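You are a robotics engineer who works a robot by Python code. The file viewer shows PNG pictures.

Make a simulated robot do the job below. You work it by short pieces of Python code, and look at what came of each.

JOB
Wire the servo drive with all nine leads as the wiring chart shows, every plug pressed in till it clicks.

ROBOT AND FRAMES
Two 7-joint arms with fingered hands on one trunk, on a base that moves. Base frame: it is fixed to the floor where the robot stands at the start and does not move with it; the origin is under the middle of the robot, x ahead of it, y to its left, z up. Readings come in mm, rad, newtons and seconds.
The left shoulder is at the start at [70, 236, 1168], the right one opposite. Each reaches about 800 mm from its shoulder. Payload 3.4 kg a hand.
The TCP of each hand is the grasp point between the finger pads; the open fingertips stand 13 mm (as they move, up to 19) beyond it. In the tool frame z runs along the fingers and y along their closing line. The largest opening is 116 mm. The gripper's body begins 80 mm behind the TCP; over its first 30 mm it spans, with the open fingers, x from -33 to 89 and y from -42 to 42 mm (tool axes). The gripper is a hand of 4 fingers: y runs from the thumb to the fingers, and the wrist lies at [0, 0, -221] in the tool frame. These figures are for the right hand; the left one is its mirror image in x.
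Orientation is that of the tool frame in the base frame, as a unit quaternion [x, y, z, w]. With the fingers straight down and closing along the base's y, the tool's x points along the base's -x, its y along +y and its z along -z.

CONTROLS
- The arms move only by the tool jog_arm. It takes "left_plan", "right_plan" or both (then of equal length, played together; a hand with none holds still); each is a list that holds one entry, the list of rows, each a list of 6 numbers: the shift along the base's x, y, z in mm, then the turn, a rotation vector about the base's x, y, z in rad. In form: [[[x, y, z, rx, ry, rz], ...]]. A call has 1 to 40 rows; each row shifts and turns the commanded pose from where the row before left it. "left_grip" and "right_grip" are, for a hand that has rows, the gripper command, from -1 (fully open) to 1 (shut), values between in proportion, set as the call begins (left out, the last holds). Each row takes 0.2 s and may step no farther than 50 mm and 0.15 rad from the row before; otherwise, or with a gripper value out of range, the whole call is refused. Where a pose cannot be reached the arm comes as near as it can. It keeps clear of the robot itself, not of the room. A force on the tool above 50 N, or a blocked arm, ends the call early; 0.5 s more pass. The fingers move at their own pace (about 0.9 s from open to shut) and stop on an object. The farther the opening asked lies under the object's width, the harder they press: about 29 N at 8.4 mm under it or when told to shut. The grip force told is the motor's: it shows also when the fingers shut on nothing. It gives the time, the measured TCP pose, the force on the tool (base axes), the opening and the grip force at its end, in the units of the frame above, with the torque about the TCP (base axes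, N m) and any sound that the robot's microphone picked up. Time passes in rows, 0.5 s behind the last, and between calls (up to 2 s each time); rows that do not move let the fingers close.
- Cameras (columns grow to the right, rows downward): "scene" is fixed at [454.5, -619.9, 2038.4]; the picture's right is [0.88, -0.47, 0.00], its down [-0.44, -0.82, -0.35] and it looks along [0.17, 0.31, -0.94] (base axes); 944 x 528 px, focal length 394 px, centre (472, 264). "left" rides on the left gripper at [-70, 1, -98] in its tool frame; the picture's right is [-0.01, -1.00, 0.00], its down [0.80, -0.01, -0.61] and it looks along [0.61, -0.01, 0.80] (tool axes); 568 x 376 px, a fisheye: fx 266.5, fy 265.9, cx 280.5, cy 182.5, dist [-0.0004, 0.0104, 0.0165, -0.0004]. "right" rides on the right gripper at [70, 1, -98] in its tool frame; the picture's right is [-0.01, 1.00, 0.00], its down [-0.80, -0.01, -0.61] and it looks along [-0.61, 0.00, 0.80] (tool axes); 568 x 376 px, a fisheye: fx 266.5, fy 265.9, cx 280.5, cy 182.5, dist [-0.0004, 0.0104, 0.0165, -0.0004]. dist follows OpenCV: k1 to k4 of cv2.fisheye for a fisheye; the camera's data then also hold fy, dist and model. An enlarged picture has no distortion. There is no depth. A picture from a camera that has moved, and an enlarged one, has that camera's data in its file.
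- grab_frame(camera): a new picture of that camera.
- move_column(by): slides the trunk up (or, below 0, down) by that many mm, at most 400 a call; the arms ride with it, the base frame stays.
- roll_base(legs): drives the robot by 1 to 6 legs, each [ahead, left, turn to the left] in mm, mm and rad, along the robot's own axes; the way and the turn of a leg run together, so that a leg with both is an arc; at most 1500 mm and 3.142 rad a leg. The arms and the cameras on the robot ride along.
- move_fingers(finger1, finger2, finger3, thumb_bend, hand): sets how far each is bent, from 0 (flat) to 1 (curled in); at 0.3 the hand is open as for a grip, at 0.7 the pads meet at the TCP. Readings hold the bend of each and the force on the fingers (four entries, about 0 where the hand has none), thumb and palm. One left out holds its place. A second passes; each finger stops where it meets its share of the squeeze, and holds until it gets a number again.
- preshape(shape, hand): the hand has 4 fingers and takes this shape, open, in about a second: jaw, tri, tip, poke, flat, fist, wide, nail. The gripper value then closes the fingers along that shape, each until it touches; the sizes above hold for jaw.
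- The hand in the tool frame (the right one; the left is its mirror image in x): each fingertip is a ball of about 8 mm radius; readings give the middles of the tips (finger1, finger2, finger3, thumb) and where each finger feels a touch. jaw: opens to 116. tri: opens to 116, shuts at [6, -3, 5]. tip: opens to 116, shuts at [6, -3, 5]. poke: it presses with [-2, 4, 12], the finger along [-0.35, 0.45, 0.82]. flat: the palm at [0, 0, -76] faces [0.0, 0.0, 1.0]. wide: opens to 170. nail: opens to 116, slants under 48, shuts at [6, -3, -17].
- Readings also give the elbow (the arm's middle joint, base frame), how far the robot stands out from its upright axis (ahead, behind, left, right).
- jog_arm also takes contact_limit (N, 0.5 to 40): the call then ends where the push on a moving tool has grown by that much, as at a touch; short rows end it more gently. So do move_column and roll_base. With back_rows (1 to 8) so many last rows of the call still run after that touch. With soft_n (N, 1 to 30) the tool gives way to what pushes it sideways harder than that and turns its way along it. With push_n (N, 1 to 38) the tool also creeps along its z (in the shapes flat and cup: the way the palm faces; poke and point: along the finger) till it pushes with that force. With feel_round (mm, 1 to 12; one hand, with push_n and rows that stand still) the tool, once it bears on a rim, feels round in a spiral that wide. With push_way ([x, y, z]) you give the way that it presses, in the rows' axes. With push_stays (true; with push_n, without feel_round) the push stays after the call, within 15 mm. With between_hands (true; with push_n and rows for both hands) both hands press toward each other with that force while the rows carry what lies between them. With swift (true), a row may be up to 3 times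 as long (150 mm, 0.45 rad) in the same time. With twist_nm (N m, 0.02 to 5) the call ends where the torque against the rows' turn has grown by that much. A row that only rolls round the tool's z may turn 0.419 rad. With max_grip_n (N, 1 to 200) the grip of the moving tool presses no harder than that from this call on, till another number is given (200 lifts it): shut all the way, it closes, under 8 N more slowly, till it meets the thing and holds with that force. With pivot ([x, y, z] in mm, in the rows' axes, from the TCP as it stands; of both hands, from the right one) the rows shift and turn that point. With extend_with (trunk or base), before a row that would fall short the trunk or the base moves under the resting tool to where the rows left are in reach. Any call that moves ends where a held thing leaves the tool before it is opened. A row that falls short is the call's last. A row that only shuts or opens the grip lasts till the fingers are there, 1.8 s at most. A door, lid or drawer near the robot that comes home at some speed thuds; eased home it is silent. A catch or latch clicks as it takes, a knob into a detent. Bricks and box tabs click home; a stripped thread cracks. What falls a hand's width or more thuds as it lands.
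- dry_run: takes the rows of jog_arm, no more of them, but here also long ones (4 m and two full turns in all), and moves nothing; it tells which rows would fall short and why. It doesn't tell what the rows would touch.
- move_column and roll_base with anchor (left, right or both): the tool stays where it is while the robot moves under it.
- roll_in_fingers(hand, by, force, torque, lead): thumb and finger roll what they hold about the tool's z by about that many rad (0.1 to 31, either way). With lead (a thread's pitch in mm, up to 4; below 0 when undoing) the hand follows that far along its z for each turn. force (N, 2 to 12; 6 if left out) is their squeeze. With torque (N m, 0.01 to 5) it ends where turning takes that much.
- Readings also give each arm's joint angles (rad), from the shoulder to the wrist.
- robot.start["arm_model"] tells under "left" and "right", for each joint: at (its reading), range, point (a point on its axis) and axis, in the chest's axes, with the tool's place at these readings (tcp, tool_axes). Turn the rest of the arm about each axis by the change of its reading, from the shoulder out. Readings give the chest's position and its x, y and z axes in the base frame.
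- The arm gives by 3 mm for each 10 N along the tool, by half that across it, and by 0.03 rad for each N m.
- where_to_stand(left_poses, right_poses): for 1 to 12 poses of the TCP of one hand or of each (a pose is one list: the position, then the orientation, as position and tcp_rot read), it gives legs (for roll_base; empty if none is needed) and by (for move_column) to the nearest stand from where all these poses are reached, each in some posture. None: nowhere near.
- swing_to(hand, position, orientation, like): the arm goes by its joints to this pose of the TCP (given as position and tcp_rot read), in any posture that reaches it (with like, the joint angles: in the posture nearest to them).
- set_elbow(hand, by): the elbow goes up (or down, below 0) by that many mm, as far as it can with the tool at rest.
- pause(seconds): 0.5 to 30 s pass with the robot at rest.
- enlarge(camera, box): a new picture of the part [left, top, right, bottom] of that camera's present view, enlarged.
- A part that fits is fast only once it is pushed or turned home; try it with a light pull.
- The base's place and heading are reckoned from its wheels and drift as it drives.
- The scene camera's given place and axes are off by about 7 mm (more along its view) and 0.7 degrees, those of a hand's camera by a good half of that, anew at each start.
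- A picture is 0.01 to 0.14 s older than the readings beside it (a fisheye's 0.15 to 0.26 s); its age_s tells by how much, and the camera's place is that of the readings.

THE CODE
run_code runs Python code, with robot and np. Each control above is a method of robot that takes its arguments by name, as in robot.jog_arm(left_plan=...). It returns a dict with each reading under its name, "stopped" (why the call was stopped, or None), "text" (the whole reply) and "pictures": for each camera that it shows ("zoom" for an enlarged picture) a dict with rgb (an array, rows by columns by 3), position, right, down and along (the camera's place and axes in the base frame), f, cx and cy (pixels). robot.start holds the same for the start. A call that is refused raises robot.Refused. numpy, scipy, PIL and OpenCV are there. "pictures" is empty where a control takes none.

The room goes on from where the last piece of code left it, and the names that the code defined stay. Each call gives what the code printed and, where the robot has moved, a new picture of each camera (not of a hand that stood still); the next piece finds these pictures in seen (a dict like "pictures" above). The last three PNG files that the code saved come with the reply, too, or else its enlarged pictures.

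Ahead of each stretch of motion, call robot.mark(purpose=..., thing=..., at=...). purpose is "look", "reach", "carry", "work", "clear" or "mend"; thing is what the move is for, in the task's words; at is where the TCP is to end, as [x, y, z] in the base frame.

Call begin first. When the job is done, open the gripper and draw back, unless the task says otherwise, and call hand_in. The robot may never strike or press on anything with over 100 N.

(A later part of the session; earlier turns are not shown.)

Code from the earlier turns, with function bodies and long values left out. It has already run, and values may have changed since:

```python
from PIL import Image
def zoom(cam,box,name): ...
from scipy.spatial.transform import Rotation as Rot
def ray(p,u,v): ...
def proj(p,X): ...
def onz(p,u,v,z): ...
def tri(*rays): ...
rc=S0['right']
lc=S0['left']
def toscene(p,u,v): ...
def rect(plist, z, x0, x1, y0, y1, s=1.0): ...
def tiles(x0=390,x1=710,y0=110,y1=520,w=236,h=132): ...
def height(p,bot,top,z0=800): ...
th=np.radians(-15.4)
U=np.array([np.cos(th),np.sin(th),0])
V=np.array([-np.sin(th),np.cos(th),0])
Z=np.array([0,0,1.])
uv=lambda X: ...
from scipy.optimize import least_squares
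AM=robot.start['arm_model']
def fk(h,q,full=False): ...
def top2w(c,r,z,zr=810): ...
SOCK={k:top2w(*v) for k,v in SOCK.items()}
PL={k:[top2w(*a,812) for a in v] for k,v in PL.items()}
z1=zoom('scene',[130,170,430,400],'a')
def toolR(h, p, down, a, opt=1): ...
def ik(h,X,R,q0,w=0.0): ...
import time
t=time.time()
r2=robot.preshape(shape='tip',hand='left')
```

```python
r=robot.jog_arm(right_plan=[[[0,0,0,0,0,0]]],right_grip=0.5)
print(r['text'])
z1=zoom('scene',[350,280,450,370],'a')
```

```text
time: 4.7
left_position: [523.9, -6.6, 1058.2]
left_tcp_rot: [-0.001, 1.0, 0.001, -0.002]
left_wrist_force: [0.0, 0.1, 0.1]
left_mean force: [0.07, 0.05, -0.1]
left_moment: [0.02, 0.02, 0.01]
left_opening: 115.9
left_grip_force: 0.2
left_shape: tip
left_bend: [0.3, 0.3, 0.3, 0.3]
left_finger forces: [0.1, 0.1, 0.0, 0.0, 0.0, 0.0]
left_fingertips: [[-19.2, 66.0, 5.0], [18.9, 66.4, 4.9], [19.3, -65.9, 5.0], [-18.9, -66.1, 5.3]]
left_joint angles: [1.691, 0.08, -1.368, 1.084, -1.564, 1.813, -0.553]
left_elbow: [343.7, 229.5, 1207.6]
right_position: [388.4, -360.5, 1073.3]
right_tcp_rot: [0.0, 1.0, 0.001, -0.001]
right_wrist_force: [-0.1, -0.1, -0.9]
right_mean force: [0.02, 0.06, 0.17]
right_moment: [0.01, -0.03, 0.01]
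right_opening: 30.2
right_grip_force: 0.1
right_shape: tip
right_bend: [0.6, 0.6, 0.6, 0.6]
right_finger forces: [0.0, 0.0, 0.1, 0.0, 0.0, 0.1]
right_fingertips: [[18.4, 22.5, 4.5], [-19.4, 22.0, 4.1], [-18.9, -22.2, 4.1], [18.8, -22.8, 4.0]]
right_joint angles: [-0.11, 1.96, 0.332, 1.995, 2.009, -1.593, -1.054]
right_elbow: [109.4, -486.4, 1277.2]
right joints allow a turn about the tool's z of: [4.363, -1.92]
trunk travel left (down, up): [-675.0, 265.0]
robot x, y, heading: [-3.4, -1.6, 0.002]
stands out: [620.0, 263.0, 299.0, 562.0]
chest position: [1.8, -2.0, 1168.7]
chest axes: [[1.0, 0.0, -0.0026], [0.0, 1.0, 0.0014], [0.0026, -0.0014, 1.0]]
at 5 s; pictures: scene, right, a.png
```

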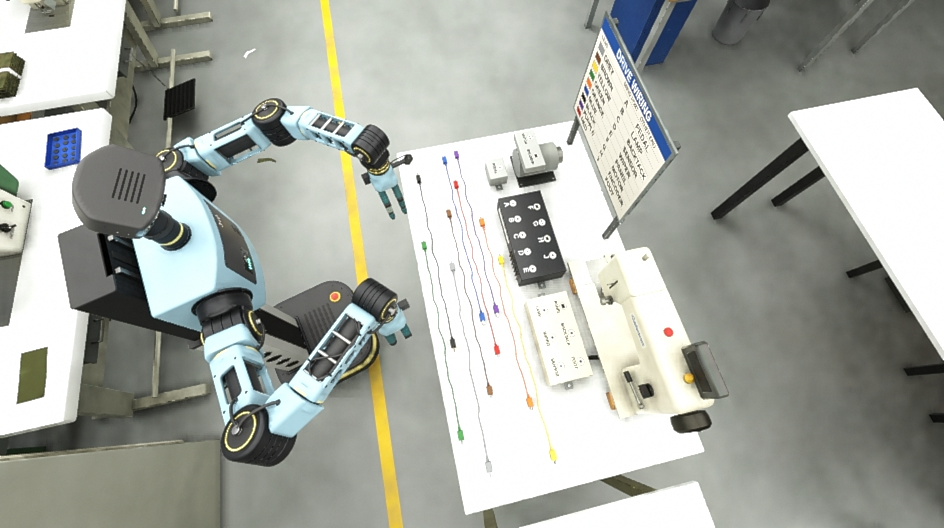

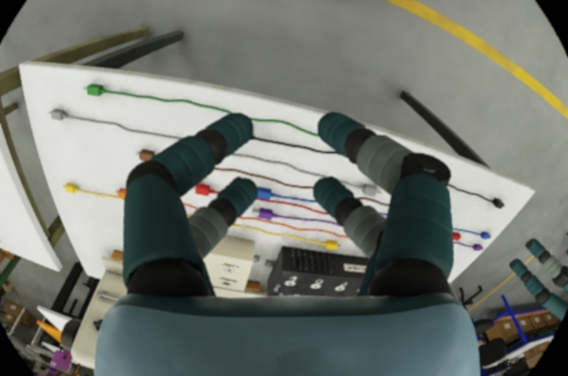

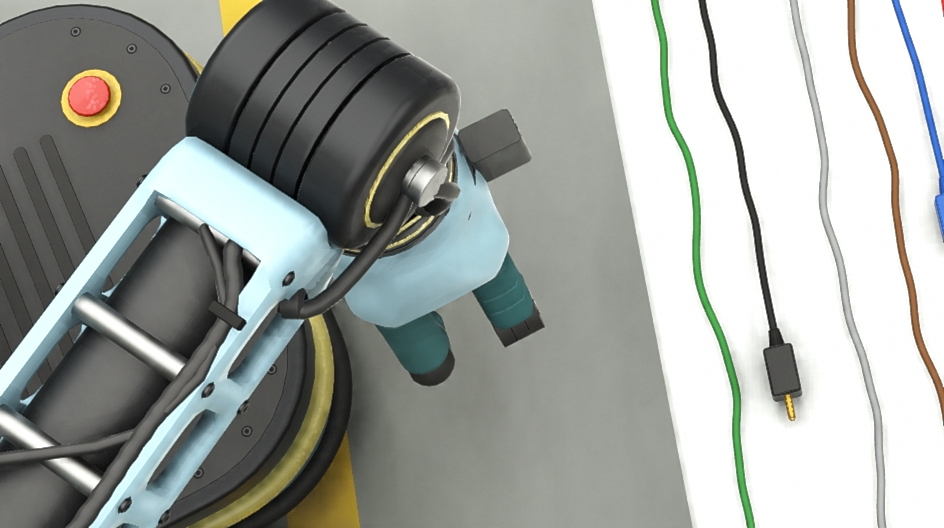

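```python
r=robot.move_fingers(hand='right',finger1=0.0,thumb_bend=0.0)
for k in r:
    if k.startswith('right_'):print(k,r[k])
z1=zoom('scene',[340,270,460,380],'a')
```

```text
right_position [388.3, -360.6, 1073.4]
right_tcp_rot [0.0, 1.0, 0.001, -0.001]
right_wrist_force [-0.1, 0.1, -0.7]
right_mean force [-0.03, -0.14, -0.02]
right_moment [0.0, 0.01, -0.03]
right_opening 148.7
right_grip_force 0.2
right_shape fingers
right_bend [0.23, 0.6, 0.6, 0.11]
right_finger forces [0.0, 0.0, 0.1, 0.1, 0.1, 0.1]
right_fingertips [[19.4, 73.5, -2.2], [-19.4, 22.0, 4.1], [-18.9, -22.2, 4.1], [18.8, -90.9, -10.9]]
right_joint angles [-0.108, 1.96, 0.33, 1.995, 2.009, -1.593, -1.054]
right_elbow [109.4, -486.4, 1277.2]
at 6 s; pictures: scene, right, a.png
```

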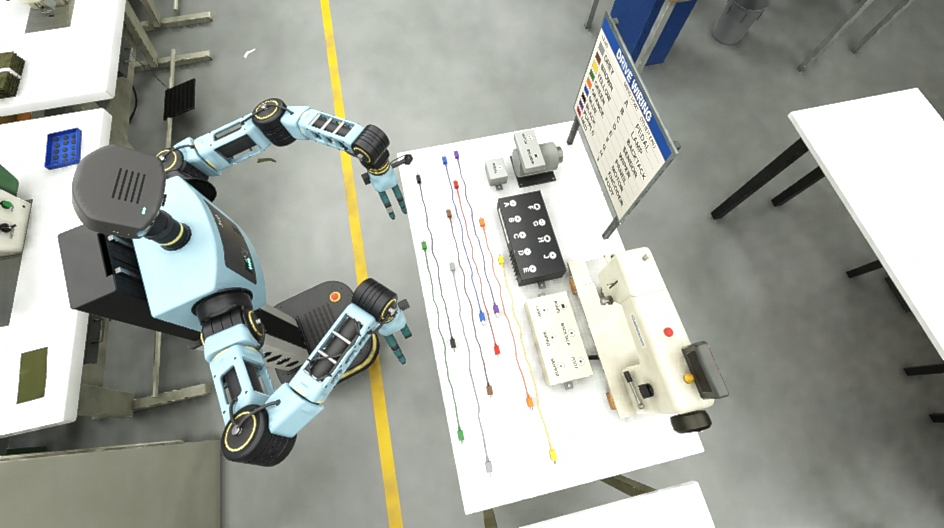

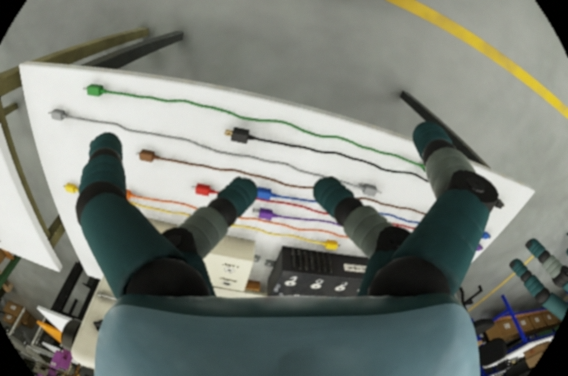

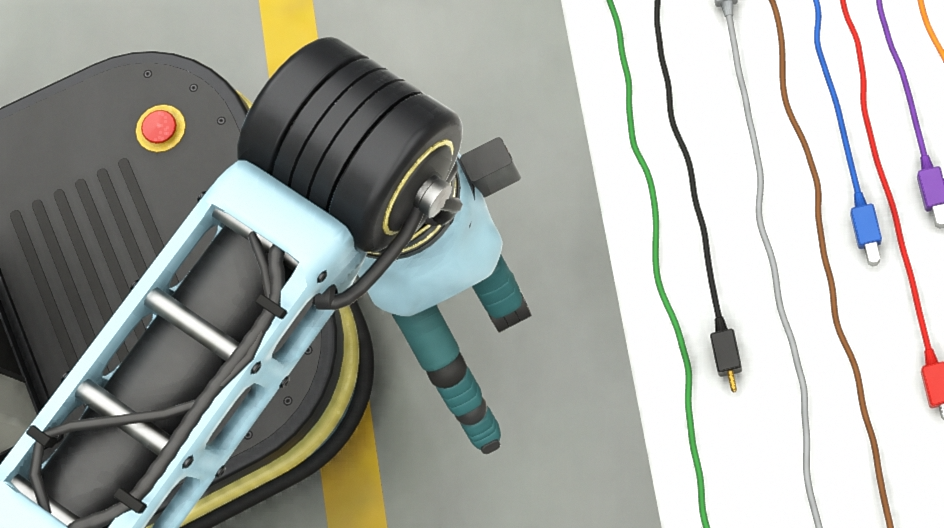

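```python
r=robot.grab_frame(camera='right')
print(r['text'])
r=robot.pause(seconds=0.5)
for k in ('right_bend','right_fingertips','time'):print(k,r[k])
```

```text
taken
right_bend [0.14, 0.6, 0.6, 0.08]
right_fingertips [[19.4, 80.3, -4.1], [-19.4, 22.0, 4.1], [-18.9, -22.2, 4.1], [18.9, -91.5, -11.0]]
time 6.5
at 7 s; pictures: scene, right
```

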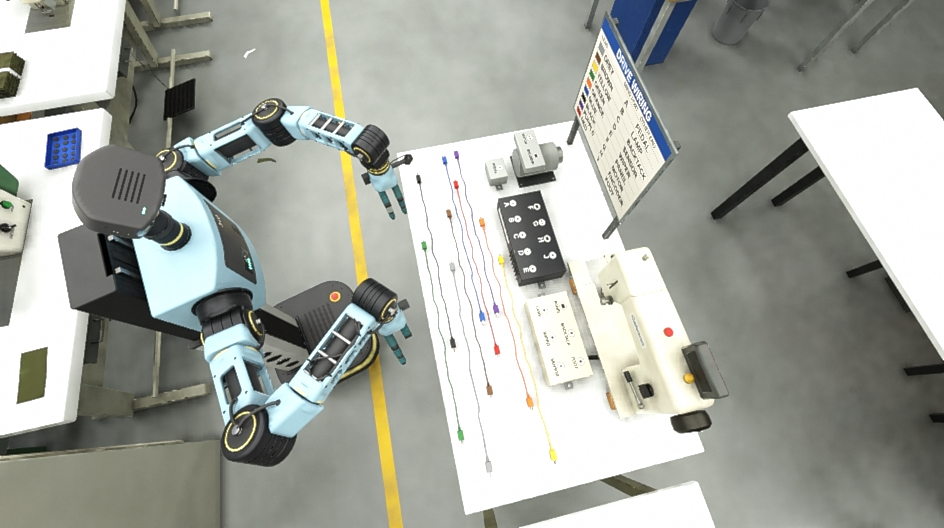

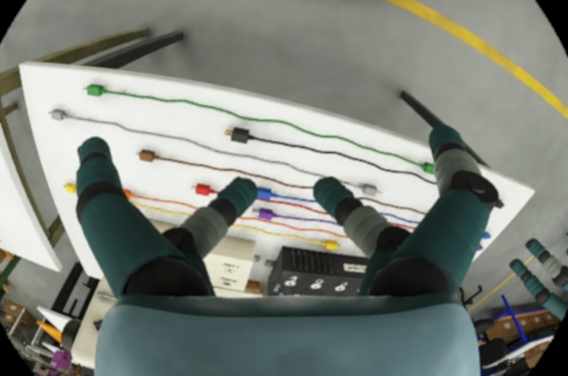

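```python
def show(r,h,keys=('position','tcp_rot','mean force','wrist_force','moment','opening','grip_force','shape','bend','finger forces','fingertips','joint angles','elbow')):
    print('t',r['time'],'stopped',r['stopped'])
    for k in keys:
        if h+'_'+k in r:print(' ',h,k,r[h+'_'+k])
r=robot.preshape(shape='nail',hand='right')
r=robot.jog_arm(right_plan=[[[0,0,0,0,0,0]]],right_grip=0.62)
show(r,'right')
pn=r['pictures']['right']
Image.fromarray(pn['rgb']).resize((1136,752)).save('a.png')
```

```text
t 9.7 stopped None
  right position [388.3, -360.6, 1073.4]
  right tcp_rot [0.0, 1.0, 0.001, -0.001]
  right mean force [-0.13, -0.09, 0.07]
  right wrist_force [-0.2, 0.2, -0.2]
  right moment [0.03, -0.02, 0.0]
  right opening 22.2
  right grip_force 0.1
  right shape nail
  right bend [0.68, 0.68, 0.68, 0.48]
  right finger forces [0.0, 0.0, 0.1, 0.1, 0.0, 0.0]
  right fingertips [[19.4, 19.0, -18.1], [-18.9, 18.1, -17.8], [-18.7, -18.8, -18.0], [18.8, -18.1, -17.9]]
  right joint angles [-0.108, 1.96, 0.33, 1.995, 2.009, -1.593, -1.054]
  right elbow [109.4, -486.4, 1277.2]
Traceback (most recent call last):
  File "code15", line 9, in <module>
    pn=r['pictures']['right']
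       ~~~~~~~~~~~~~^^^^^^^^^
KeyError: 'right'
at 10 s; pictures: scene, right
```

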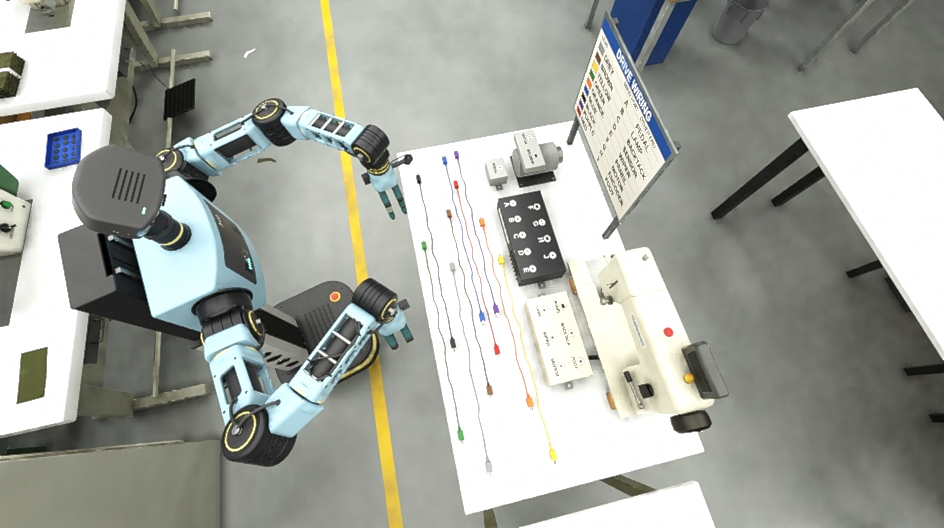

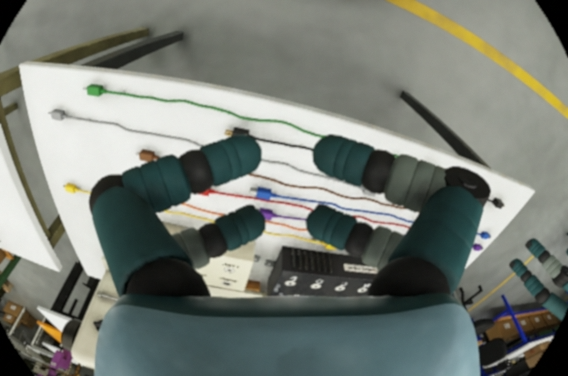

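```python
r=robot.move_fingers(hand='right',finger2=0.6,finger3=0.6)
show(r,'right')
pn=robot.grab_frame(camera='right')['pictures']['right']
Image.fromarray(pn['rgb']).resize((1136,752),Image.BICUBIC).save('a.png')
```

```text
t 11.1 stopped None
  right position [388.3, -360.6, 1073.4]
  right tcp_rot [0.0, 1.0, 0.001, -0.001]
  right mean force [-0.16, 0.13, -0.02]
  right wrist_force [-0.3, 0.4, -0.3]
  right moment [0.01, 0.01, 0.03]
  right opening 22.5
  right grip_force 0.0
  right shape fingers
  right bend [0.67, 0.7, 0.7, 0.48]
  right finger forces [0.0, 0.0, 0.1, 0.0, 0.0, 0.0]
  right fingertips [[19.1, 18.4, -16.6], [-18.8, 11.1, -4.4], [-19.0, -10.9, -4.5], [18.7, -19.4, -18.6]]
  right joint angles [-0.108, 1.96, 0.33, 1.995, 2.009, -1.593, -1.054]
  right elbow [109.4, -486.4, 1277.2]
at 11 s; pictures: scene, a.png
```

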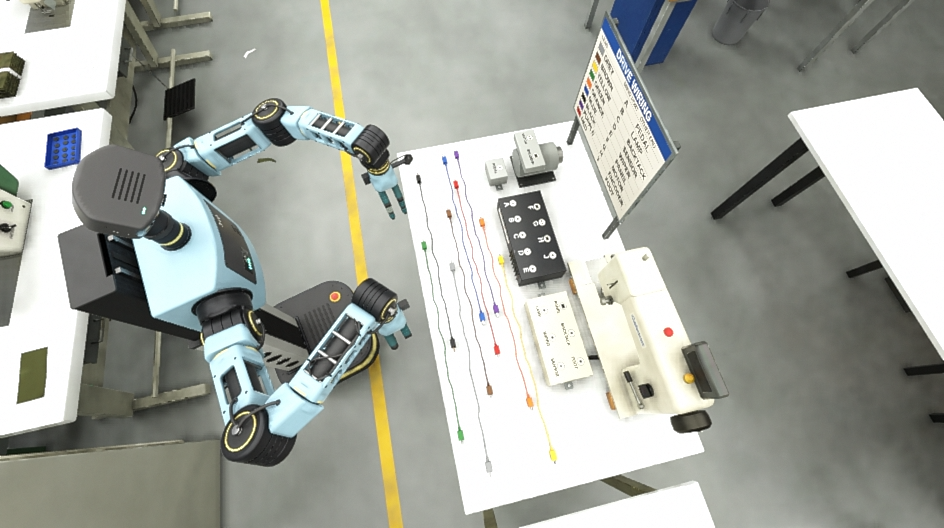

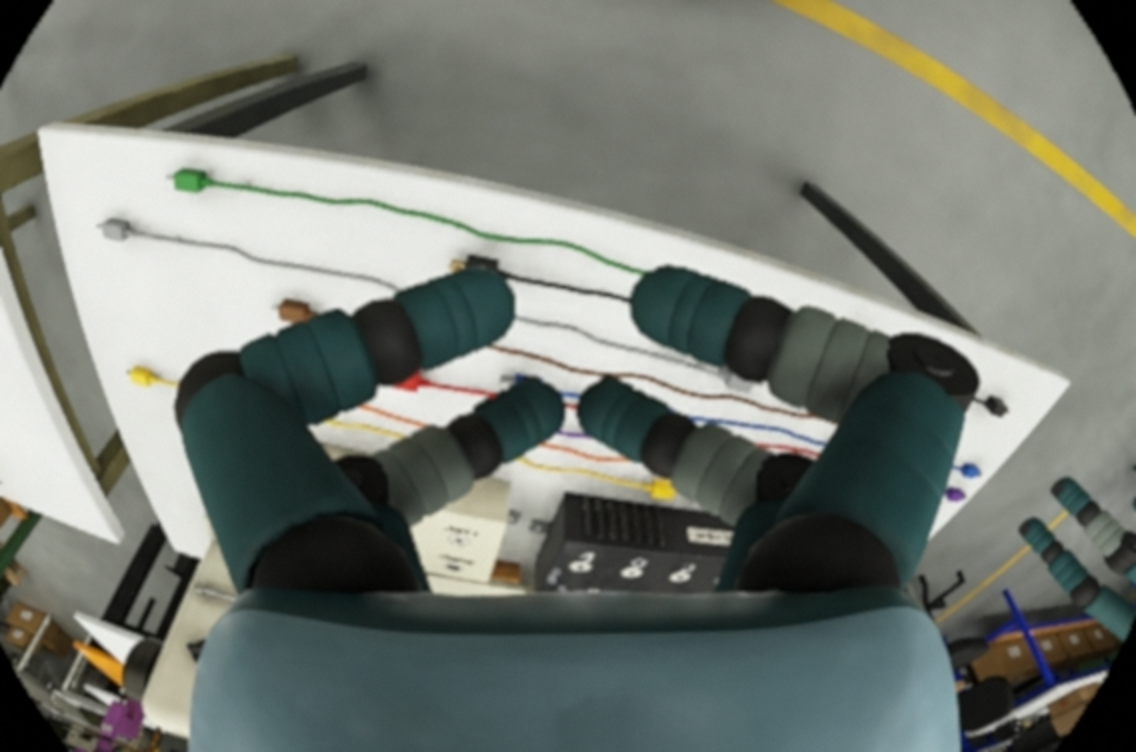

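```python
r=robot.pause(seconds=1.5)
show(r,'right',('bend','fingertips','finger forces','opening'))
```

```text
t 12.6 stopped None
  right bend [0.67, 0.6, 0.6, 0.48]
  right fingertips [[19.1, 18.4, -16.6], [-18.7, 22.0, 4.9], [-18.9, -21.5, 4.7], [18.7, -19.4, -18.6]]
  right finger forces [0.1, 0.0, 0.0, 0.0, 0.0, 0.0]
  right opening 22.5
at 13 s; pictures: scene
```

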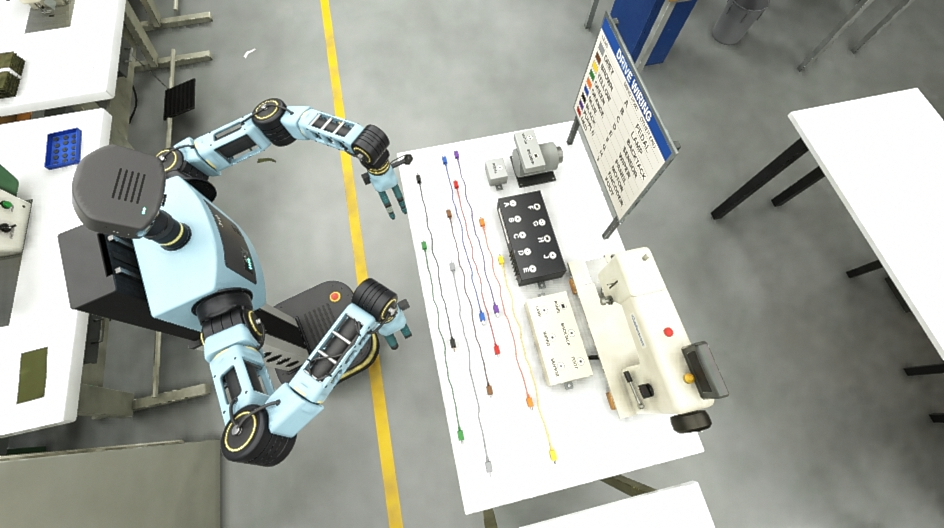

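```python
def pose(r,h): return np.array(r[h+'_position'],float),Rot.from_quat(r[h+'_tcp_rot']).as_matrix()
X,R=pose(r,'right')
pn=robot.grab_frame(camera='right')['pictures']['right']
def intool(p,u,v,X,R,x):
    o,d=ray(p,u,v);o=R.T@(o-X);d=R.T@d
    return o+d*(x-o[0])/d[0]
for nm,(u,v) in {'jaw thumb outer':(126,185),'jaw f1 joint':(425,165),'jaw f1 outer':(450,185),'jaw thumb dist joint':(208,143),'nail thumb outer':(89,200),'nail f1 outer':(488,190),'nail thumb tip':(237,153),'nail f1 tip':(338,153),'base':(165,280)}.items():
    print(nm,intool(pn,u,v,X,R,19))
Image.fromarray(pn['rgb']).resize((1136,752),Image.BICUBIC).save('a.png')
zb=zoom('right',[215,115,265,150],'b')
zc=zoom('scene',[440,300,510,360],'c')
```

```text
jaw thumb outer [ 19.   -54.98 -31.7 ]
jaw f1 joint [ 19.    55.48 -20.23]
jaw f1 outer [ 19.    60.4  -32.86]
jaw thumb dist joint [ 19.   -29.97  -3.68]
nail thumb outer [ 19.   -67.34 -40.26]
nail f1 outer [ 19.    77.45 -36.18]
nail thumb tip [ 19.   -16.52 -12.27]
nail f1 tip [ 19.    21.56 -12.64]
base [ 19.   -26.76 -67.82]
at 13 s; pictures: a.png, b.png, c.png
```

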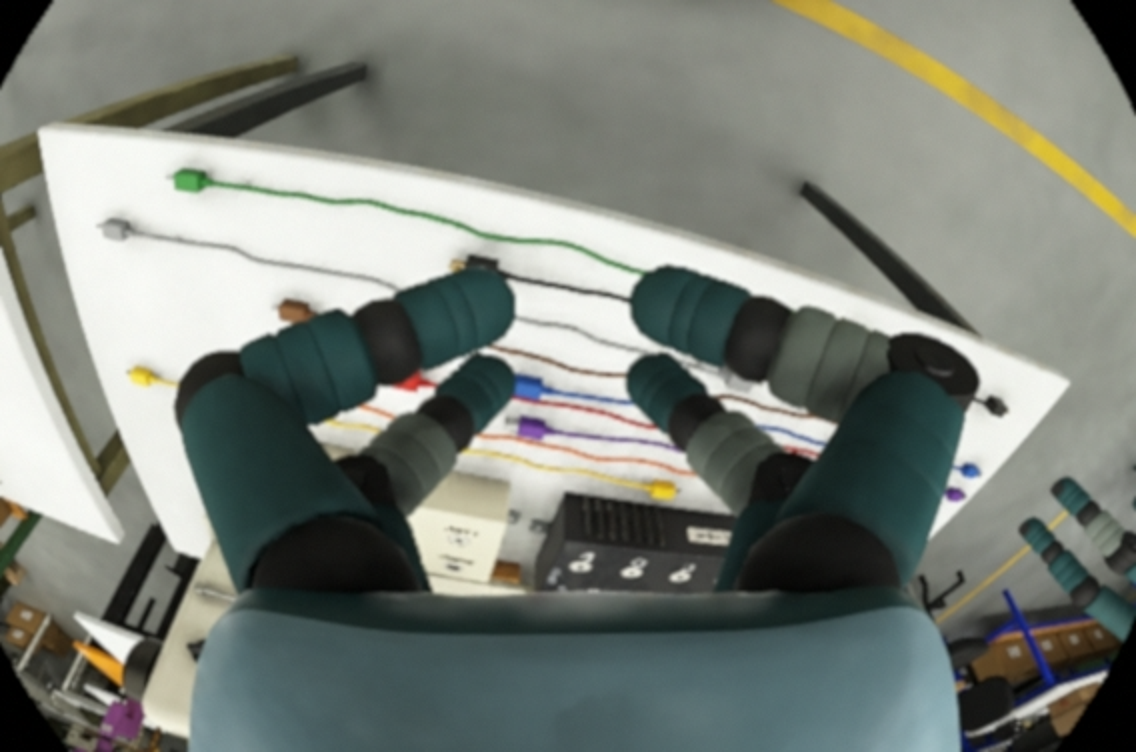

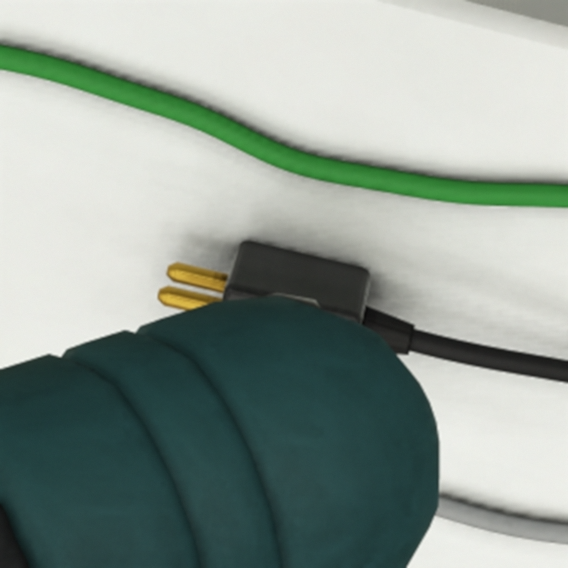

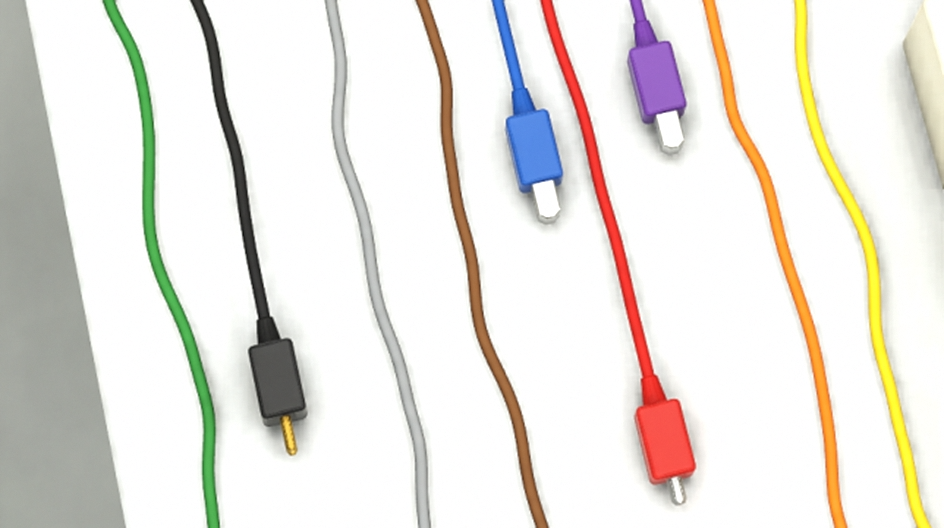

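```python
def rodr(a,t):
    K=np.array([[0,-a[2],a[1]],[a[2],0,-a[0]],[-a[1],a[0],0]]);return np.eye(3)+np.sin(t)*K+(1-np.cos(t))*K@K
AX={h:[np.array(a)/np.linalg.norm(a) for a in AM[h]['axis']] for h in AM}
PT={h:[np.array(a) for a in AM[h]['point']] for h in AM}
RG={h:np.array(AM[h]['range']) for h in AM}
def fkj(h,q):
    m=AM[h];R=np.eye(3);t=np.zeros(3);P=[];A=[]
    for i in range(7):
        a=AX[h][i];p=PT[h][i]
        P.append(R@p+t);A.append(R@a)
        Ri=rodr(a,q[i]-m['at'][i]);t=R@(p-Ri@p)+t;R=R@Ri
    x=R@np.array(m['tcp'])+t;P=np.array(P);A=np.array(A)
    J=np.vstack([np.cross(A,x-P).T/300,A.T])
    return x,R@np.array(m['tool_axes']).T,P,J
def ik2(h,X,R,q0,n=60,mid=0.1):
    q=np.array(q0,float);rg=RG[h];c=rg.mean(1);hw=(rg[:,1]-rg[:,0])/2
    for i in range(n):
        x,r,P,J=fkj(h,q)
        e=np.r_[(X-x)/300,Rot.from_matrix(R@r.T).as_rotvec()]
        Ji=J.T@np.linalg.inv(J@J.T+1e-3*np.eye(6))
        g=-((q-c)/hw)**5*mid*(i<n-6)*3
        dq=Ji@e+(np.eye(7)-Ji@J)@g
        dq*=min(1,0.5/max(1e-9,np.abs(dq).max()))
        q=np.clip(q+dq,rg[:,0]+.03,rg[:,1]-.03)
    x,r,P,J=fkj(h,q)
    ok=np.linalg.norm(X-x)<2 and np.linalg.norm(Rot.from_matrix(R@r.T).as_rotvec())<0.01
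    return q,ok,P
seeds=[[0.6,0.5,-0.5,1.4,0,0,0],[0.6,0.6,-0.8,1.5,-1.5,1.2,0],[0.6,0.6,-0.8,1.5,1.5,-1.2,0],[0.6,0.6,-0.8,1.5,-1.5,1.2,2],[0.6,0.6,-0.8,1.5,-1.5,1.2,-2],[0.6,0.6,-0.8,1.5,1.5,-1.2,2],[0.6,0.6,-0.8,1.5,1.5,-1.2,-2]]
eu=np.array([1.,0,0]);ev=np.array([0,1.,0])
PIN={'right':np.array([-19,0,5.]),'left':np.array([19,0,5.])}
def sols(h,P,R,st):
    X=P-R@PIN[h]-np.array(st);out=[]
    for s in seeds:
        q,ok,Pj=ik2(h,X,R,s,40)
        if ok and not any(np.abs(q-o[0]).max()<0.5 for o in out):
            out.append((q,min((q-RG[h][:,0]).min(),(RG[h][:,1]-q).min()),Pj[3]+st))
    return out
st=np.array([380,-120,1200.])
for c in('yellow','purple','green'):
  for e,p in((0,ev),(1,-ev)):
    for h in('left','right'):
        print(c,'LR'[e],h)
        for q,m,el in sols(h,uv(PL[c][e]),toolR(h,p,-Z,60),st):print('    ',q,round(m,2),el)
```

```text
yellow L left
yellow L right
     [ 0.4   0.32 -0.82  1.52  1.41 -0.95  0.44] 0.72 [ 569.68 -420.86  963.68]
     [ 0.58  0.44 -1.08  1.52 -1.53  0.77 -2.69] 0.32 [ 600.36 -447.91  992.45]
yellow R left
yellow R right
     [ 0.15 -0.09  0.39  1.58  2.02  1.29 -0.31] 0.31 [ 515.89 -341.27  934.73]
     [ 1.28  1.02 -2.03  1.58 -2.52  1.66  0.92] 0.34 [ 601.58 -573.98 1141.58]
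     [ 0.18 -0.13  0.44  1.57 -1.17 -1.25  2.81] 0.19 [ 520.66 -330.13  936.8 ]
     [ 1.07  1.05 -1.75  1.58  0.5  -1.71 -2.31] 0.3 [ 584.66 -578.42 1120.22]
purple L left
     [-0.04 -0.08  0.36  1.78  2.1   1.33 -0.32] 0.32 [463.28 106.71 925.62]
     [ 1.18  1.17 -1.96  1.78 -2.62  1.73  0.97] 0.24 [ 564.48  359.11 1140.24]
     [ 0.99  1.19 -1.73  1.78  0.45 -1.76 -2.23] 0.24 [ 551.78  361.07 1126.16]
     [-0.01 -0.16  0.43  1.78 -1.1  -1.26  2.78] 0.22 [471.97  86.38 927.87]
purple L right
purple R left
     [ 0.24  0.39 -0.81  1.74  1.28 -0.92  0.54] 0.77 [528.67 201.65 951.1 ]
     [ 0.59  0.58 -1.26  1.74 -1.6   0.6  -2.52] 0.48 [ 591.3   243.68 1002.63]
purple R right
green L left
     [-0.72 -0.29 -0.64  1.97  1.56  1.9   0.3 ] 0.11 [295.52  24.06 990.35]
     [ 1.38 -0.09 -2.38  1.97 -1.49  1.8   2.19] 0.18 [ 708.76   74.15 1128.22]
     [ 1.35 -0.06 -2.37  1.97  1.63 -1.84 -0.95] 0.17 [ 707.91   80.93 1121.62]
green L right
     [-0.1   0.23 -1.12  1.96  0.56 -0.78  0.94] 0.55 [ 433.06 -393.08  928.69]
     [ 0.09  0.3  -1.28  1.96 -2.61  0.69 -1.98] 0.25 [ 479.33 -410.42  933.33]
green R left
green R right
     [-0.87 -0.06 -0.01  2.33  2.05  1.49  0.07] 0.18 [ 257.19 -338.62 1002.15]
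at 13 s; pictures: none, as the robot has not moved
```

```python
def Rins(h,ang,a=60):
    pp=np.array([np.cos(np.radians(ang)),np.sin(np.radians(ang)),0])
    return toolR(h,-Z,-pp,a)
seedB=[[0.6,0.6,-0.8,1.5,1.3,-1.2,0],[1.0,1.0,-1.6,1.5,0.6,-1.6,-2.2]]
seedA=[[0.6,0.6,-0.8,1.5,-1.5,1.2,-2.0],[1.1,1.1,-1.8,1.7,-2.4,1.6,0.9]]
def marg(h,P,R,st,sd):
    X=P-R@PIN[h]-np.array(st);best=-1
    W=X-221*R[:,2]-np.array([67,236 if h=='left' else -236,0])
    if np.linalg.norm(W)>570:return -1
    for s in sd:
        q,ok,Pj=ik2(h,X,R,s,25)
        if ok and Pj[3][2]+st[2]>920 and (abs(Pj[3][1])>210 or Pj[3][0]>240) and np.sign(q[5])==np.sign(s[5]):
            best=max(best,min((q-RG[h][:,0]).min(),(RG[h][:,1]-q).min()))
    return best
v0s=np.arange(-360,241,60)
def row(h,P,R,u0=380,z=1200):
    sd=seedA if h=='left' else seedB
    return ' '.join('%4.2f'%m if m>0 else '  - ' for m in [marg(h,P,R,[u0,v0,z],sd) for v0 in v0s])
t=time.time()
print(' '*16+' '.join('%4d'%v for v in v0s))
for c in PL:
  for e,p in((0,ev),(1,-ev)):
    for h in('left','right'):
        print('%-7s %s %-5s'%(c,'LR'[e],h),row(h,uv(PL[c][e]),toolR(h,p,-Z,60)))
print(time.time()-t)
for s,angs in {'A':(180,135),'B':(180,),'C':(180,),'D':(180,),'E':(180,),'J':(180,-135),'F':(90,-90),'G':(90,-90),'H':(90,-90),'PANEL':(90,-90),'BACKTACK':(180,),'FOOT':(180,),'LAMP':(180,),'SENSOR':(180,),'PEDAL':(180,),'MOTOR':(90,-90),'ENCODER':(90,-90)}.items():
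  for an in angs:
    for h in('left','right'):
        print('%-5s%4d %-6s'%(s[:5],an,h),row(h,uv(SOCK[s])+[0,0,20],Rins(h,an)))
```

```text
-360 -300 -240 -180 -120  -60    0   60  120  180  240
yellow  L left  0.17 0.15 0.12 0.06   -    -    -    -    -    -    - 
yellow  L right   -  0.24 0.43 0.58 0.72 0.85 0.89 0.85 0.76 0.69 0.57
yellow  R left  0.19   -    -    -    -    -    -    -    -    -    - 
yellow  R right 0.10 0.10 0.13 0.20 0.31 0.45 0.53 0.44 0.32   -    - 
orange  L left  0.22 0.17 0.15 0.15 0.14 0.10 0.03   -    -    -    - 
orange  L right   -    -    -    -    -  0.56 0.70 0.83 0.79 0.78 0.82
orange  R left  0.50 0.57 0.37 0.11   -    -    -    -    -    -    - 
orange  R right 0.03 0.09 0.10 0.09 0.08 0.12 0.22 0.35 0.51 0.52 0.44
purple  L left  0.23 0.17 0.15 0.18 0.25 0.18 0.13 0.14 0.15 0.15 0.11
purple  L right   -    -    -    -    -    -    -    -    -  0.45 0.61
purple  R left  0.16 0.13 0.25 0.41 0.47 0.62 0.61 0.40 0.14   -    - 
purple  R right   -    -    -    -    -  0.06 0.10 0.11 0.08 0.06 0.10
red     L left  0.11 0.13 0.20 0.14 0.10 0.12 0.15 0.15 0.12 0.04   - 
red     L right   -    -    -    -    -    -    -  0.49 0.66 0.70 0.62
red     R left  0.31 0.41 0.58 0.77 0.62 0.41 0.17   -    -    -    - 
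red     R right   -    -    -  0.08 0.12 0.12 0.07 0.03 0.07 0.19 0.35
blue    L left  0.15 0.10 0.09 0.11 0.18 0.10 0.08 0.12 0.16 0.16 0.12
blue    L right   -    -    -    -    -    -    -    -    -  0.54 0.70
blue    R left  0.18 0.14 0.38 0.46 0.63 0.76 0.61 0.39 0.15   -    - 
blue    R right   -    -    -    -  0.03 0.10 0.13 0.12 0.05   -  0.06
brown   L left  0.10 0.10 0.04 0.09 0.15 0.18 0.15 0.08   -    -    - 
brown   L right   -    -    -    -    -  0.50 0.67 0.58 0.49 0.44 0.43
brown   R left  0.51 0.63 0.64 0.48   -    -    -    -    -    -    - 
brown   R right 0.03 0.09 0.14 0.14 0.08   -    -  0.13 0.31 0.49 0.67
grey    L left  0.10 0.13 0.18 0.15 0.07   -    -    -    -    -    - 
grey    L right   -    -  0.56 0.60 0.48 0.39 0.35 0.36 0.41 0.43 0.09
grey    R left  0.35   -    -    -    -    -    -    -    -    -    - 
grey    R right 0.14 0.04   -    -  0.18 0.38 0.57 0.75 0.76 0.67 0.52
black   L left    -    -    -    -    -    -  0.07 0.10 0.16 0.16 0.07
black   L right   -    -    -    -    -    -    -    -  0.59 0.49 0.37
black   R left  0.15 0.24 0.28 0.37 0.39 0.30 0.25   -    -    -    - 
black   R right   -    -    -  0.05 0.13 0.17 0.11 0.04   -    -  0.20
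green   L left    -    -  0.04 0.10 0.18 0.13 0.03   -    -    -    - 
green   L right   -    -    -  0.48 0.55 0.40 0.28 0.21 0.19 0.22 0.12
green   R left  0.25 0.17   -    -    -    -    -    -    -    -    - 
green   R right 0.16 0.14 0.07   -    -  0.06 0.27 0.38 0.53 0.72 0.84
6.205332279205322
A     180 left   0.76 0.60 0.49 0.41 0.38 0.32 0.25 0.17 0.18 0.15 0.07
A     180 right    -    -    -    -    -    -  0.27 0.49 0.49 0.51 0.48
A     135 left   1.01 1.01 0.83 0.69 0.60 0.54 0.53 0.57 0.64 0.61 0.61
A     135 right    -    -    -    -    -    -    -  0.08 0.30 0.30 0.31
B     180 left   0.60 0.49 0.41 0.38 0.32 0.25 0.17 0.18 0.15 0.07   - 
B     180 right    -    -    -    -    -  0.27 0.49 0.49 0.51 0.47 0.40
C     180 left   0.49 0.41 0.38 0.32 0.25 0.17 0.18 0.15 0.07   -    - 
C     180 right    -    -    -    -  0.27 0.49 0.49 0.51 0.48 0.41 0.38
D     180 left   0.41 0.38 0.32 0.25 0.17 0.18 0.15 0.07   -    -    - 
D     180 right    -    -    -  0.26 0.49 0.49 0.51 0.48 0.41 0.38 0.40
E     180 left   0.38 0.32 0.25 0.17 0.18 0.15 0.07   -    -    -    - 
E     180 right    -    -  0.27 0.49 0.49 0.51 0.48 0.41 0.38 0.40 0.47
J     180 left   0.58 0.48 0.38 0.30 0.23 0.17 0.13 0.08   -    -    - 
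J     180 right    -    -    -  0.29 0.52 0.62 0.65 0.70 0.70 0.70 0.74
J    -135 left   0.20 0.29 0.34 0.36 0.33 0.08   -    -    -    -    - 
J    -135 right    -  0.04 0.33 0.55 0.73 0.90 0.90 0.87 0.90 0.96 0.82
F      90 left     -    -    -  0.63 0.70 0.76 0.79 0.81 0.64 0.44   - 
F      90 right    -    -    -    -    -    -    -    -    -    -    - 
F     -90 left   0.30 0.42 0.48 0.44 0.41 0.35   -    -    -    -    - 
F     -90 right    -    -    -    -    -    -  0.36 0.43 0.38 0.30 0.19
G      90 left     -    -  0.63 0.70 0.76 0.79 0.81 0.64 0.44   -    - 
G      90 right    -    -    -    -    -    -    -    -    -    -  0.25
G     -90 left   0.42 0.48 0.44 0.41 0.35   -    -    -    -    -    - 
G     -90 right    -    -    -    -    -  0.37 0.44 0.38 0.30 0.19 0.06
H      90 left     -  0.63 0.70 0.76 0.79 0.81 0.64 0.44   -    -    - 
H      90 right    -    -    -    -    -    -    -    -    -  0.25 0.27
H     -90 left   0.48 0.44 0.41 0.35   -    -    -    -    -    -    - 
H     -90 right    -    -    -    -  0.36 0.43 0.38 0.30 0.19 0.06   - 
PANEL  90 left   0.82 0.85 0.74 0.55 0.32   -    -    -    -    -    - 
PANEL  90 right    -    -    -    -  0.25 0.25 0.26 0.29 0.32 0.37 0.43
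PANEL -90 left     -    -    -    -    -    -    -    -    -    -    - 
PANEL -90 right  0.37 0.49 0.44 0.36 0.25 0.12   -    -    -    -    - 
BACKT 180 left   0.20 0.14 0.09 0.06   -    -    -    -    -    -    - 
BACKT 180 right  0.57 0.61 0.65 0.68 0.65 0.65 0.70 0.79 0.92 1.11 1.12
FOOT  180 left   0.11 0.09   -    -    -    -    -    -    -    -    - 
FOOT  180 right  0.62 0.67 0.66 0.64 0.66 0.73 0.84 0.99 1.20 0.99   - 
LAMP  180 left   0.23 0.19 0.19 0.14 0.05   -    -    -    -    -    - 
LAMP  180 right  0.32 0.50 0.50 0.53 0.47 0.41 0.40 0.43 0.50 0.62 0.78
SENSO 180 left   0.15 0.06   -    -    -    -    -    -    -    -    - 
SENSO 180 right  0.53 0.48 0.42 0.40 0.42 0.49 0.60 0.75 0.95 1.07 0.83
PEDAL 180 left   0.99 1.04 0.92 0.73 0.59 0.48 0.42 0.34 0.25 0.19 0.21
PEDAL 180 right    -    -    -    -    -    -    -    -  0.09 0.34 0.51
MOTOR  90 left     -    -    -    -    -    -    -  0.50 0.58 0.64 0.68
MOTOR  90 right    -    -    -    -    -    -    -    -    -    -    - 
MOTOR -90 left     -    -    -  0.03 0.19 0.31 0.40 0.36 0.32   -    - 
MOTOR -90 right    -    -    -    -    -    -    -    -    -    -    - 
ENCOD  90 left     -    -    -    -    -    -  0.53 0.60 0.65 0.68 0.64
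ENCOD  90 right    -    -    -    -    -    -    -    -    -    -    - 
ENCOD -90 left     -    -  0.08 0.22 0.33 0.39 0.35   -    -    -    - 
ENCOD -90 right    -    -    -    -    -    -    -    -    -    -  0.37
at 13 s; pictures: none, as the robot has not moved
```

```python
print('leg feet',uv(onz(rc,403,93,0)),uv(onz(rc,183,34,0)),uv(onz(rc,147,30,0)))
zl=zoom('left',[200,80,350,220],'a')
zr=zoom('right',[380,70,540,200],'b')
for (u,v) in[(222,145),(333,145),(278,97),(235,105),(322,108),(228,190),(325,190)]:
    print((u,v),onz(lc,u,v,100),onz(lc,u,v,180))
```

```text
leg feet [591.14 396.01   0.  ] [ 592.72 -649.57    0.  ] [ 594.36 -825.9     0.  ]
(222, 145) [  1.29 260.13 100.  ] [ 46.3  239.87 180.  ]
(333, 145) [   5.38 -249.28  100.  ] [  50.08 -230.91  180.  ]
(278, 97) [230.45   3.19 100.  ] [258.09   2.41 180.  ]
(235, 105) [196.33 184.2  100.  ] [226.55 169.69 180.  ]
(322, 108) [ 185.24 -182.74  100.  ] [ 216.3  -169.42  180.  ]
(228, 190) [-265.48  260.54  100.  ] [-200.23  240.24  180.  ]
(325, 190) [-260.33 -239.89  100.  ] [-195.48 -222.23  180.  ]
at 13 s; pictures: a.png, b.png
```

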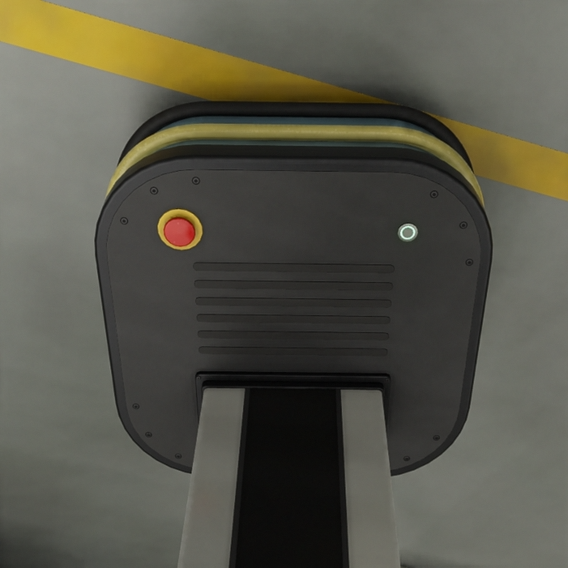

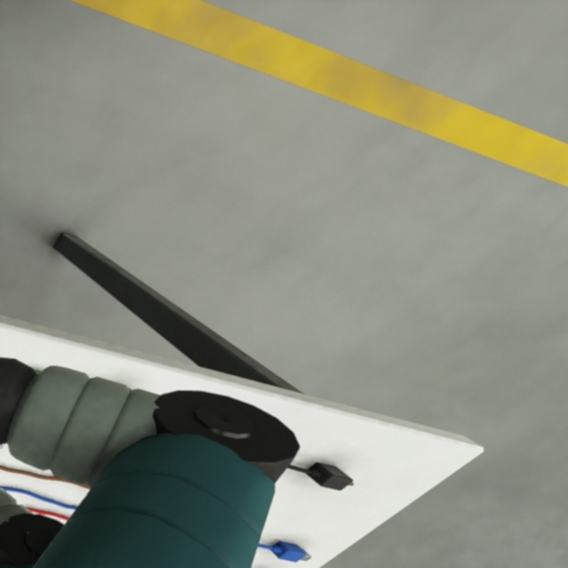

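```python
v0s=np.arange(-240,181,60)
for u0,z in((380,1290),(380,1360)):
  print(u0,z);print(' '*16+' '.join('%4d'%v for v in v0s))
  for c in PL:
    for e,p in((0,ev),(1,-ev)):
      for h in('left','right'):
        s=row(h,uv(PL[c][e]),toolR(h,p,-Z,60),u0,z)
        if '.' in s:print('%-7s %s %-5s'%(c,'LR'[e],h),s)
  if z<1300:
   for s,angs in {'A':(180,),'C':(180,),'E':(180,),'J':(180,),'F':(90,-90),'G':(90,-90),'H':(90,-90),'PANEL':(90,-90),'BACKTACK':(180,),'FOOT':(180,),'LAMP':(180,),'PEDAL':(180,),'MOTOR':(90,),'ENCODER':(90,)}.items():
    for an in angs:
      for h in('left','right'):
        t=row(h,uv(SOCK[s])+[0,0,20],Rins(h,an),u0,z)
        if '.' in t:print('%-5s%4d %-6s'%(s[:5],an,h),t)
```

```text
380 1290
                -240 -180 -120  -60    0   60  120  180
yellow  L left  0.18   -    -    -    -    -    -    - 
yellow  L right   -  0.45 0.59 0.71 0.82 0.85 0.75 0.66
yellow  R right 0.24 0.34 0.46 0.62 0.61 0.49   -    - 
orange  L left  0.26 0.22 0.18 0.13   -    -    -    - 
orange  L right   -    -    -  0.43 0.58 0.71 0.83 0.93
orange  R right 0.12 0.15 0.19 0.27 0.38 0.51 0.67 0.62
purple  L left  0.22 0.23 0.29 0.36 0.28 0.23 0.20 0.16
purple  R left  0.24 0.27 0.32 0.32 0.17   -    -    - 
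purple  R right   -    -    -  0.04 0.08 0.11 0.13 0.17
red     L left  0.24 0.31 0.24 0.20 0.18 0.15 0.10 0.05
red     L right   -    -    -    -    -    -  0.56 0.70
red     R left  0.43 0.42 0.31 0.21   -    -    -    - 
red     R right   -  0.04 0.08 0.10 0.11 0.14 0.22 0.34
blue    L left  0.12 0.15 0.23 0.28 0.22 0.18 0.17 0.14
blue    L right   -    -    -    -    -    -    -  0.45
blue    R left  0.33 0.43 0.49 0.36 0.43   -    -    - 
blue    R right   -    -    -  0.05 0.09 0.09 0.09 0.13
brown   L left  0.20 0.17 0.16 0.14 0.11 0.05   -    - 
brown   L right   -    -    -  0.43 0.60 0.75 0.81 0.77
brown   R left  0.61   -    -    -    -    -    -    - 
brown   R right 0.08 0.09 0.07 0.08 0.15 0.28 0.43 0.60
grey    L left  0.13 0.09 0.03   -    -    -    -    - 
grey    L right 0.50 0.67 0.81 0.73 0.69 0.69 0.74 0.76
grey    R right 0.05 0.15 0.30 0.47 0.65 0.84 0.88 0.79
black   L left    -  0.04 0.18 0.12 0.12 0.13 0.13 0.09
black   L right   -    -    -    -    -    -  0.56 0.74
black   R left  0.30 0.71 0.58 0.49   -    -    -    - 
black   R right   -    -  0.06 0.09 0.07   -  0.03 0.14
green   L left  0.11 0.13 0.11 0.06   -    -    -    - 
green   L right   -  0.44 0.63 0.73 0.62 0.56 0.54 0.57
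green   R right 0.04   -  0.03 0.18 0.36 0.54 0.73 0.92
A     180 left   0.47 0.33 0.21 0.12 0.20 0.23 0.26 0.19
A     180 right    -    -    -    -  0.21 0.45 0.62 0.66
C     180 left   0.21 0.12 0.20 0.23 0.26 0.19 0.08   - 
C     180 right    -    -  0.21 0.45 0.62 0.66 0.66 0.59
E     180 left   0.20 0.23 0.26 0.19 0.08   -    -    - 
E     180 right  0.21 0.45 0.62 0.65 0.66 0.59 0.57 0.59
J     180 left   0.24 0.21 0.21 0.15 0.11   -    -    - 
J     180 right    -  0.20 0.44 0.65 0.81 0.86 0.88 0.88
F      90 left     -    -  0.63 0.75 0.77 0.67 0.48   - 
F     -90 left   0.49 0.54   -    -    -    -    -    - 
F     -90 right    -    -    -    -    -    -  0.17 0.10
G      90 left     -  0.63 0.75 0.77 0.67 0.48   -    - 
G     -90 left   0.54   -    -    -    -    -    -    - 
G     -90 right    -    -    -    -    -  0.17 0.10   - 
H      90 left   0.63 0.75 0.77 0.67 0.48   -    -    - 
H     -90 right    -    -    -    -  0.17 0.10   -    - 
PANEL  90 left   0.60   -    -    -    -    -    -    - 
PANEL  90 right    -    -    -    -  0.41 0.43 0.48 0.54
PANEL -90 right  0.24 0.16 0.06   -    -    -    -    - 
BACKT 180 left   0.08   -    -    -    -    -    -    - 
BACKT 180 right  0.81 0.87 0.84 0.84 0.89 0.98 1.12 1.15
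FOOT  180 right  0.85 0.83 0.86 0.92 1.04 1.20 1.05 0.68
LAMP  180 left   0.25 0.17 0.04   -    -    -    -    - 
LAMP  180 right  0.65 0.69 0.66 0.61 0.59 0.62 0.70 0.81
PEDAL 180 left   1.13 0.83 0.55 0.37 0.24 0.13 0.17 0.20
PEDAL 180 right    -    -    -    -    -    -    -  0.28
MOTOR  90 left     -    -    -    -    -    -  0.58 0.68
ENCOD  90 left     -    -    -    -    -  0.62 0.69 0.68
380 1360
                -240 -180 -120  -60    0   60  120  180
yellow  L right   -    -  0.40 0.54 0.65 0.73 0.68   - 
yellow  R right 0.42 0.53 0.66 0.53   -    -    -    - 
orange  L left  0.40 0.34 0.31   -    -    -    -    - 
orange  L right   -    -    -    -  0.41 0.55 0.67 0.76
orange  R right 0.23 0.26 0.33 0.42 0.54 0.68 0.63   - 
purple  L left  0.35 0.32 0.34 0.40 0.42 0.36 0.30 0.26
purple  R left  0.31 0.24 0.20 0.16   -    -    -    - 
purple  R right   -    -    -    -  0.18 0.20 0.24 0.31
red     L left  0.30 0.37 0.38 0.32 0.27 0.22 0.20   - 
red     L right   -    -    -    -    -    -  0.41 0.56
red     R right   -    -  0.14 0.17 0.21 0.27 0.37 0.49
blue    L left  0.22 0.23 0.28 0.36 0.35 0.29 0.24 0.20
blue    R left  0.36 0.31 0.27   -    -    -    -    - 
blue    R right   -    -    -    -  0.12 0.15 0.19 0.26
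brown   L left  0.35 0.28 0.23 0.19 0.15   -    -    - 
brown   L right   -    -    -    -  0.47 0.62 0.75 0.86
brown   R left  0.31   -    -    -    -    -    -    - 
brown   R right 0.09 0.12 0.15 0.20 0.29 0.42 0.56 0.73
grey    L left  0.17 0.13   -    -    -    -    -    - 
grey    L right   -  0.55 0.70 0.82 0.93 0.94 0.90 0.88
grey    R right 0.18 0.29 0.43 0.58 0.76 0.96 0.69   - 
black   L left  0.06 0.13 0.24 0.26 0.21 0.17 0.14   - 
black   L right   -    -    -    -    -    -  0.46 0.64
black   R left  0.55 0.59 0.15   -    -    -    -    - 
black   R right   -    -    -  0.07 0.08 0.10 0.16 0.28
green   L left  0.18 0.15 0.12   -    -    -    -    - 
green   L right   -    -  0.56 0.73 0.88 0.88 0.82 0.73
green   R right 0.06 0.09 0.18 0.31 0.46 0.63 0.82 1.02
at 13 s; pictures: none, as the robot has not moved
```

```python
OBS=[]  # pictures kept for calibration
def legto(u0,v0,head,r):
    x,y,h=r['robot x, y, heading'];G=u0*U+v0*V
    d=np.array([G[0]-x,G[1]-y]);c,s=np.cos(h),np.sin(h);d=np.array([c*d[0]+s*d[1],-s*d[0]+c*d[1]])
    t=head-h
    M=np.eye(2) if abs(t)<1e-6 else np.array([[np.sin(t)/t,-(1-np.cos(t))/t],[(1-np.cos(t))/t,np.sin(t)/t]])
    a=np.linalg.solve(M,d);return [float(a[0]),float(a[1]),float(t)]
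leg=legto(380,105,th,r);print(leg)
robot.mark(purpose='reach',thing='yellow lead',at=[673,-450,1073])
r=robot.roll_base(legs=[leg])
print(r['text'])
```

```text
[395.0579454115619, 54.95352122179154, -0.27078070480712674]
time: 15.9
left_position: [906.0, -142.2, 1056.6]
left_tcp_rot: [0.134, 0.991, 0.001, -0.001]
left_wrist_force: [-0.1, -0.2, 0.1]
left_moment: [0.0, -0.01, 0.01]
left_opening: 115.9
left_grip_force: 0.1
left_shape: tip
left_bend: [0.3, 0.3, 0.3, 0.3]
left_finger forces: [0.0, 0.0, 0.1, 0.1, 0.0, 0.0]
left_fingertips: [[-19.2, 66.0, 5.0], [18.9, 66.4, 4.9], [19.3, -65.9, 5.0], [-18.9, -66.1, 5.3]]
left_joint angles: [1.691, 0.079, -1.37, 1.079, -1.564, 1.813, -0.557]
left_elbow: [793.2, 133.6, 1207.1]
right_position: [679.8, -447.4, 1071.7]
right_tcp_rot: [0.136, 0.991, 0.002, -0.001]
right_wrist_force: [-0.5, -0.6, 0.3]
right_moment: [0.0, -0.02, 0.01]
right_opening: 22.5
right_grip_force: 0.1
right_shape: fingers
right_bend: [0.67, 0.6, 0.6, 0.48]
right_finger forces: [0.0, 0.0, 0.0, 0.0, 0.0, 0.0]
right_fingertips: [[19.1, 18.4, -16.6], [-18.7, 22.0, 4.9], [-18.9, -21.5, 4.7], [18.7, -19.4, -18.6]]
right_joint angles: [-0.11, 1.96, 0.332, 1.995, 2.009, -1.592, -1.054]
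right_elbow: [376.2, -494.0, 1277.4]
trunk travel left (down, up): [-675.0, 265.0]
robot x, y, heading: [405.7, 3.6, -0.269]
stands out: [622.0, 263.0, 299.0, 562.0]
chest position: [404.3, 1.1, 1169.1]
chest axes: [[0.9638, -0.2665, -0.0033], [0.2665, 0.9638, 0.0014], [0.0028, -0.0022, 1.0]]
at 16 s; pictures: scene, right, left
```

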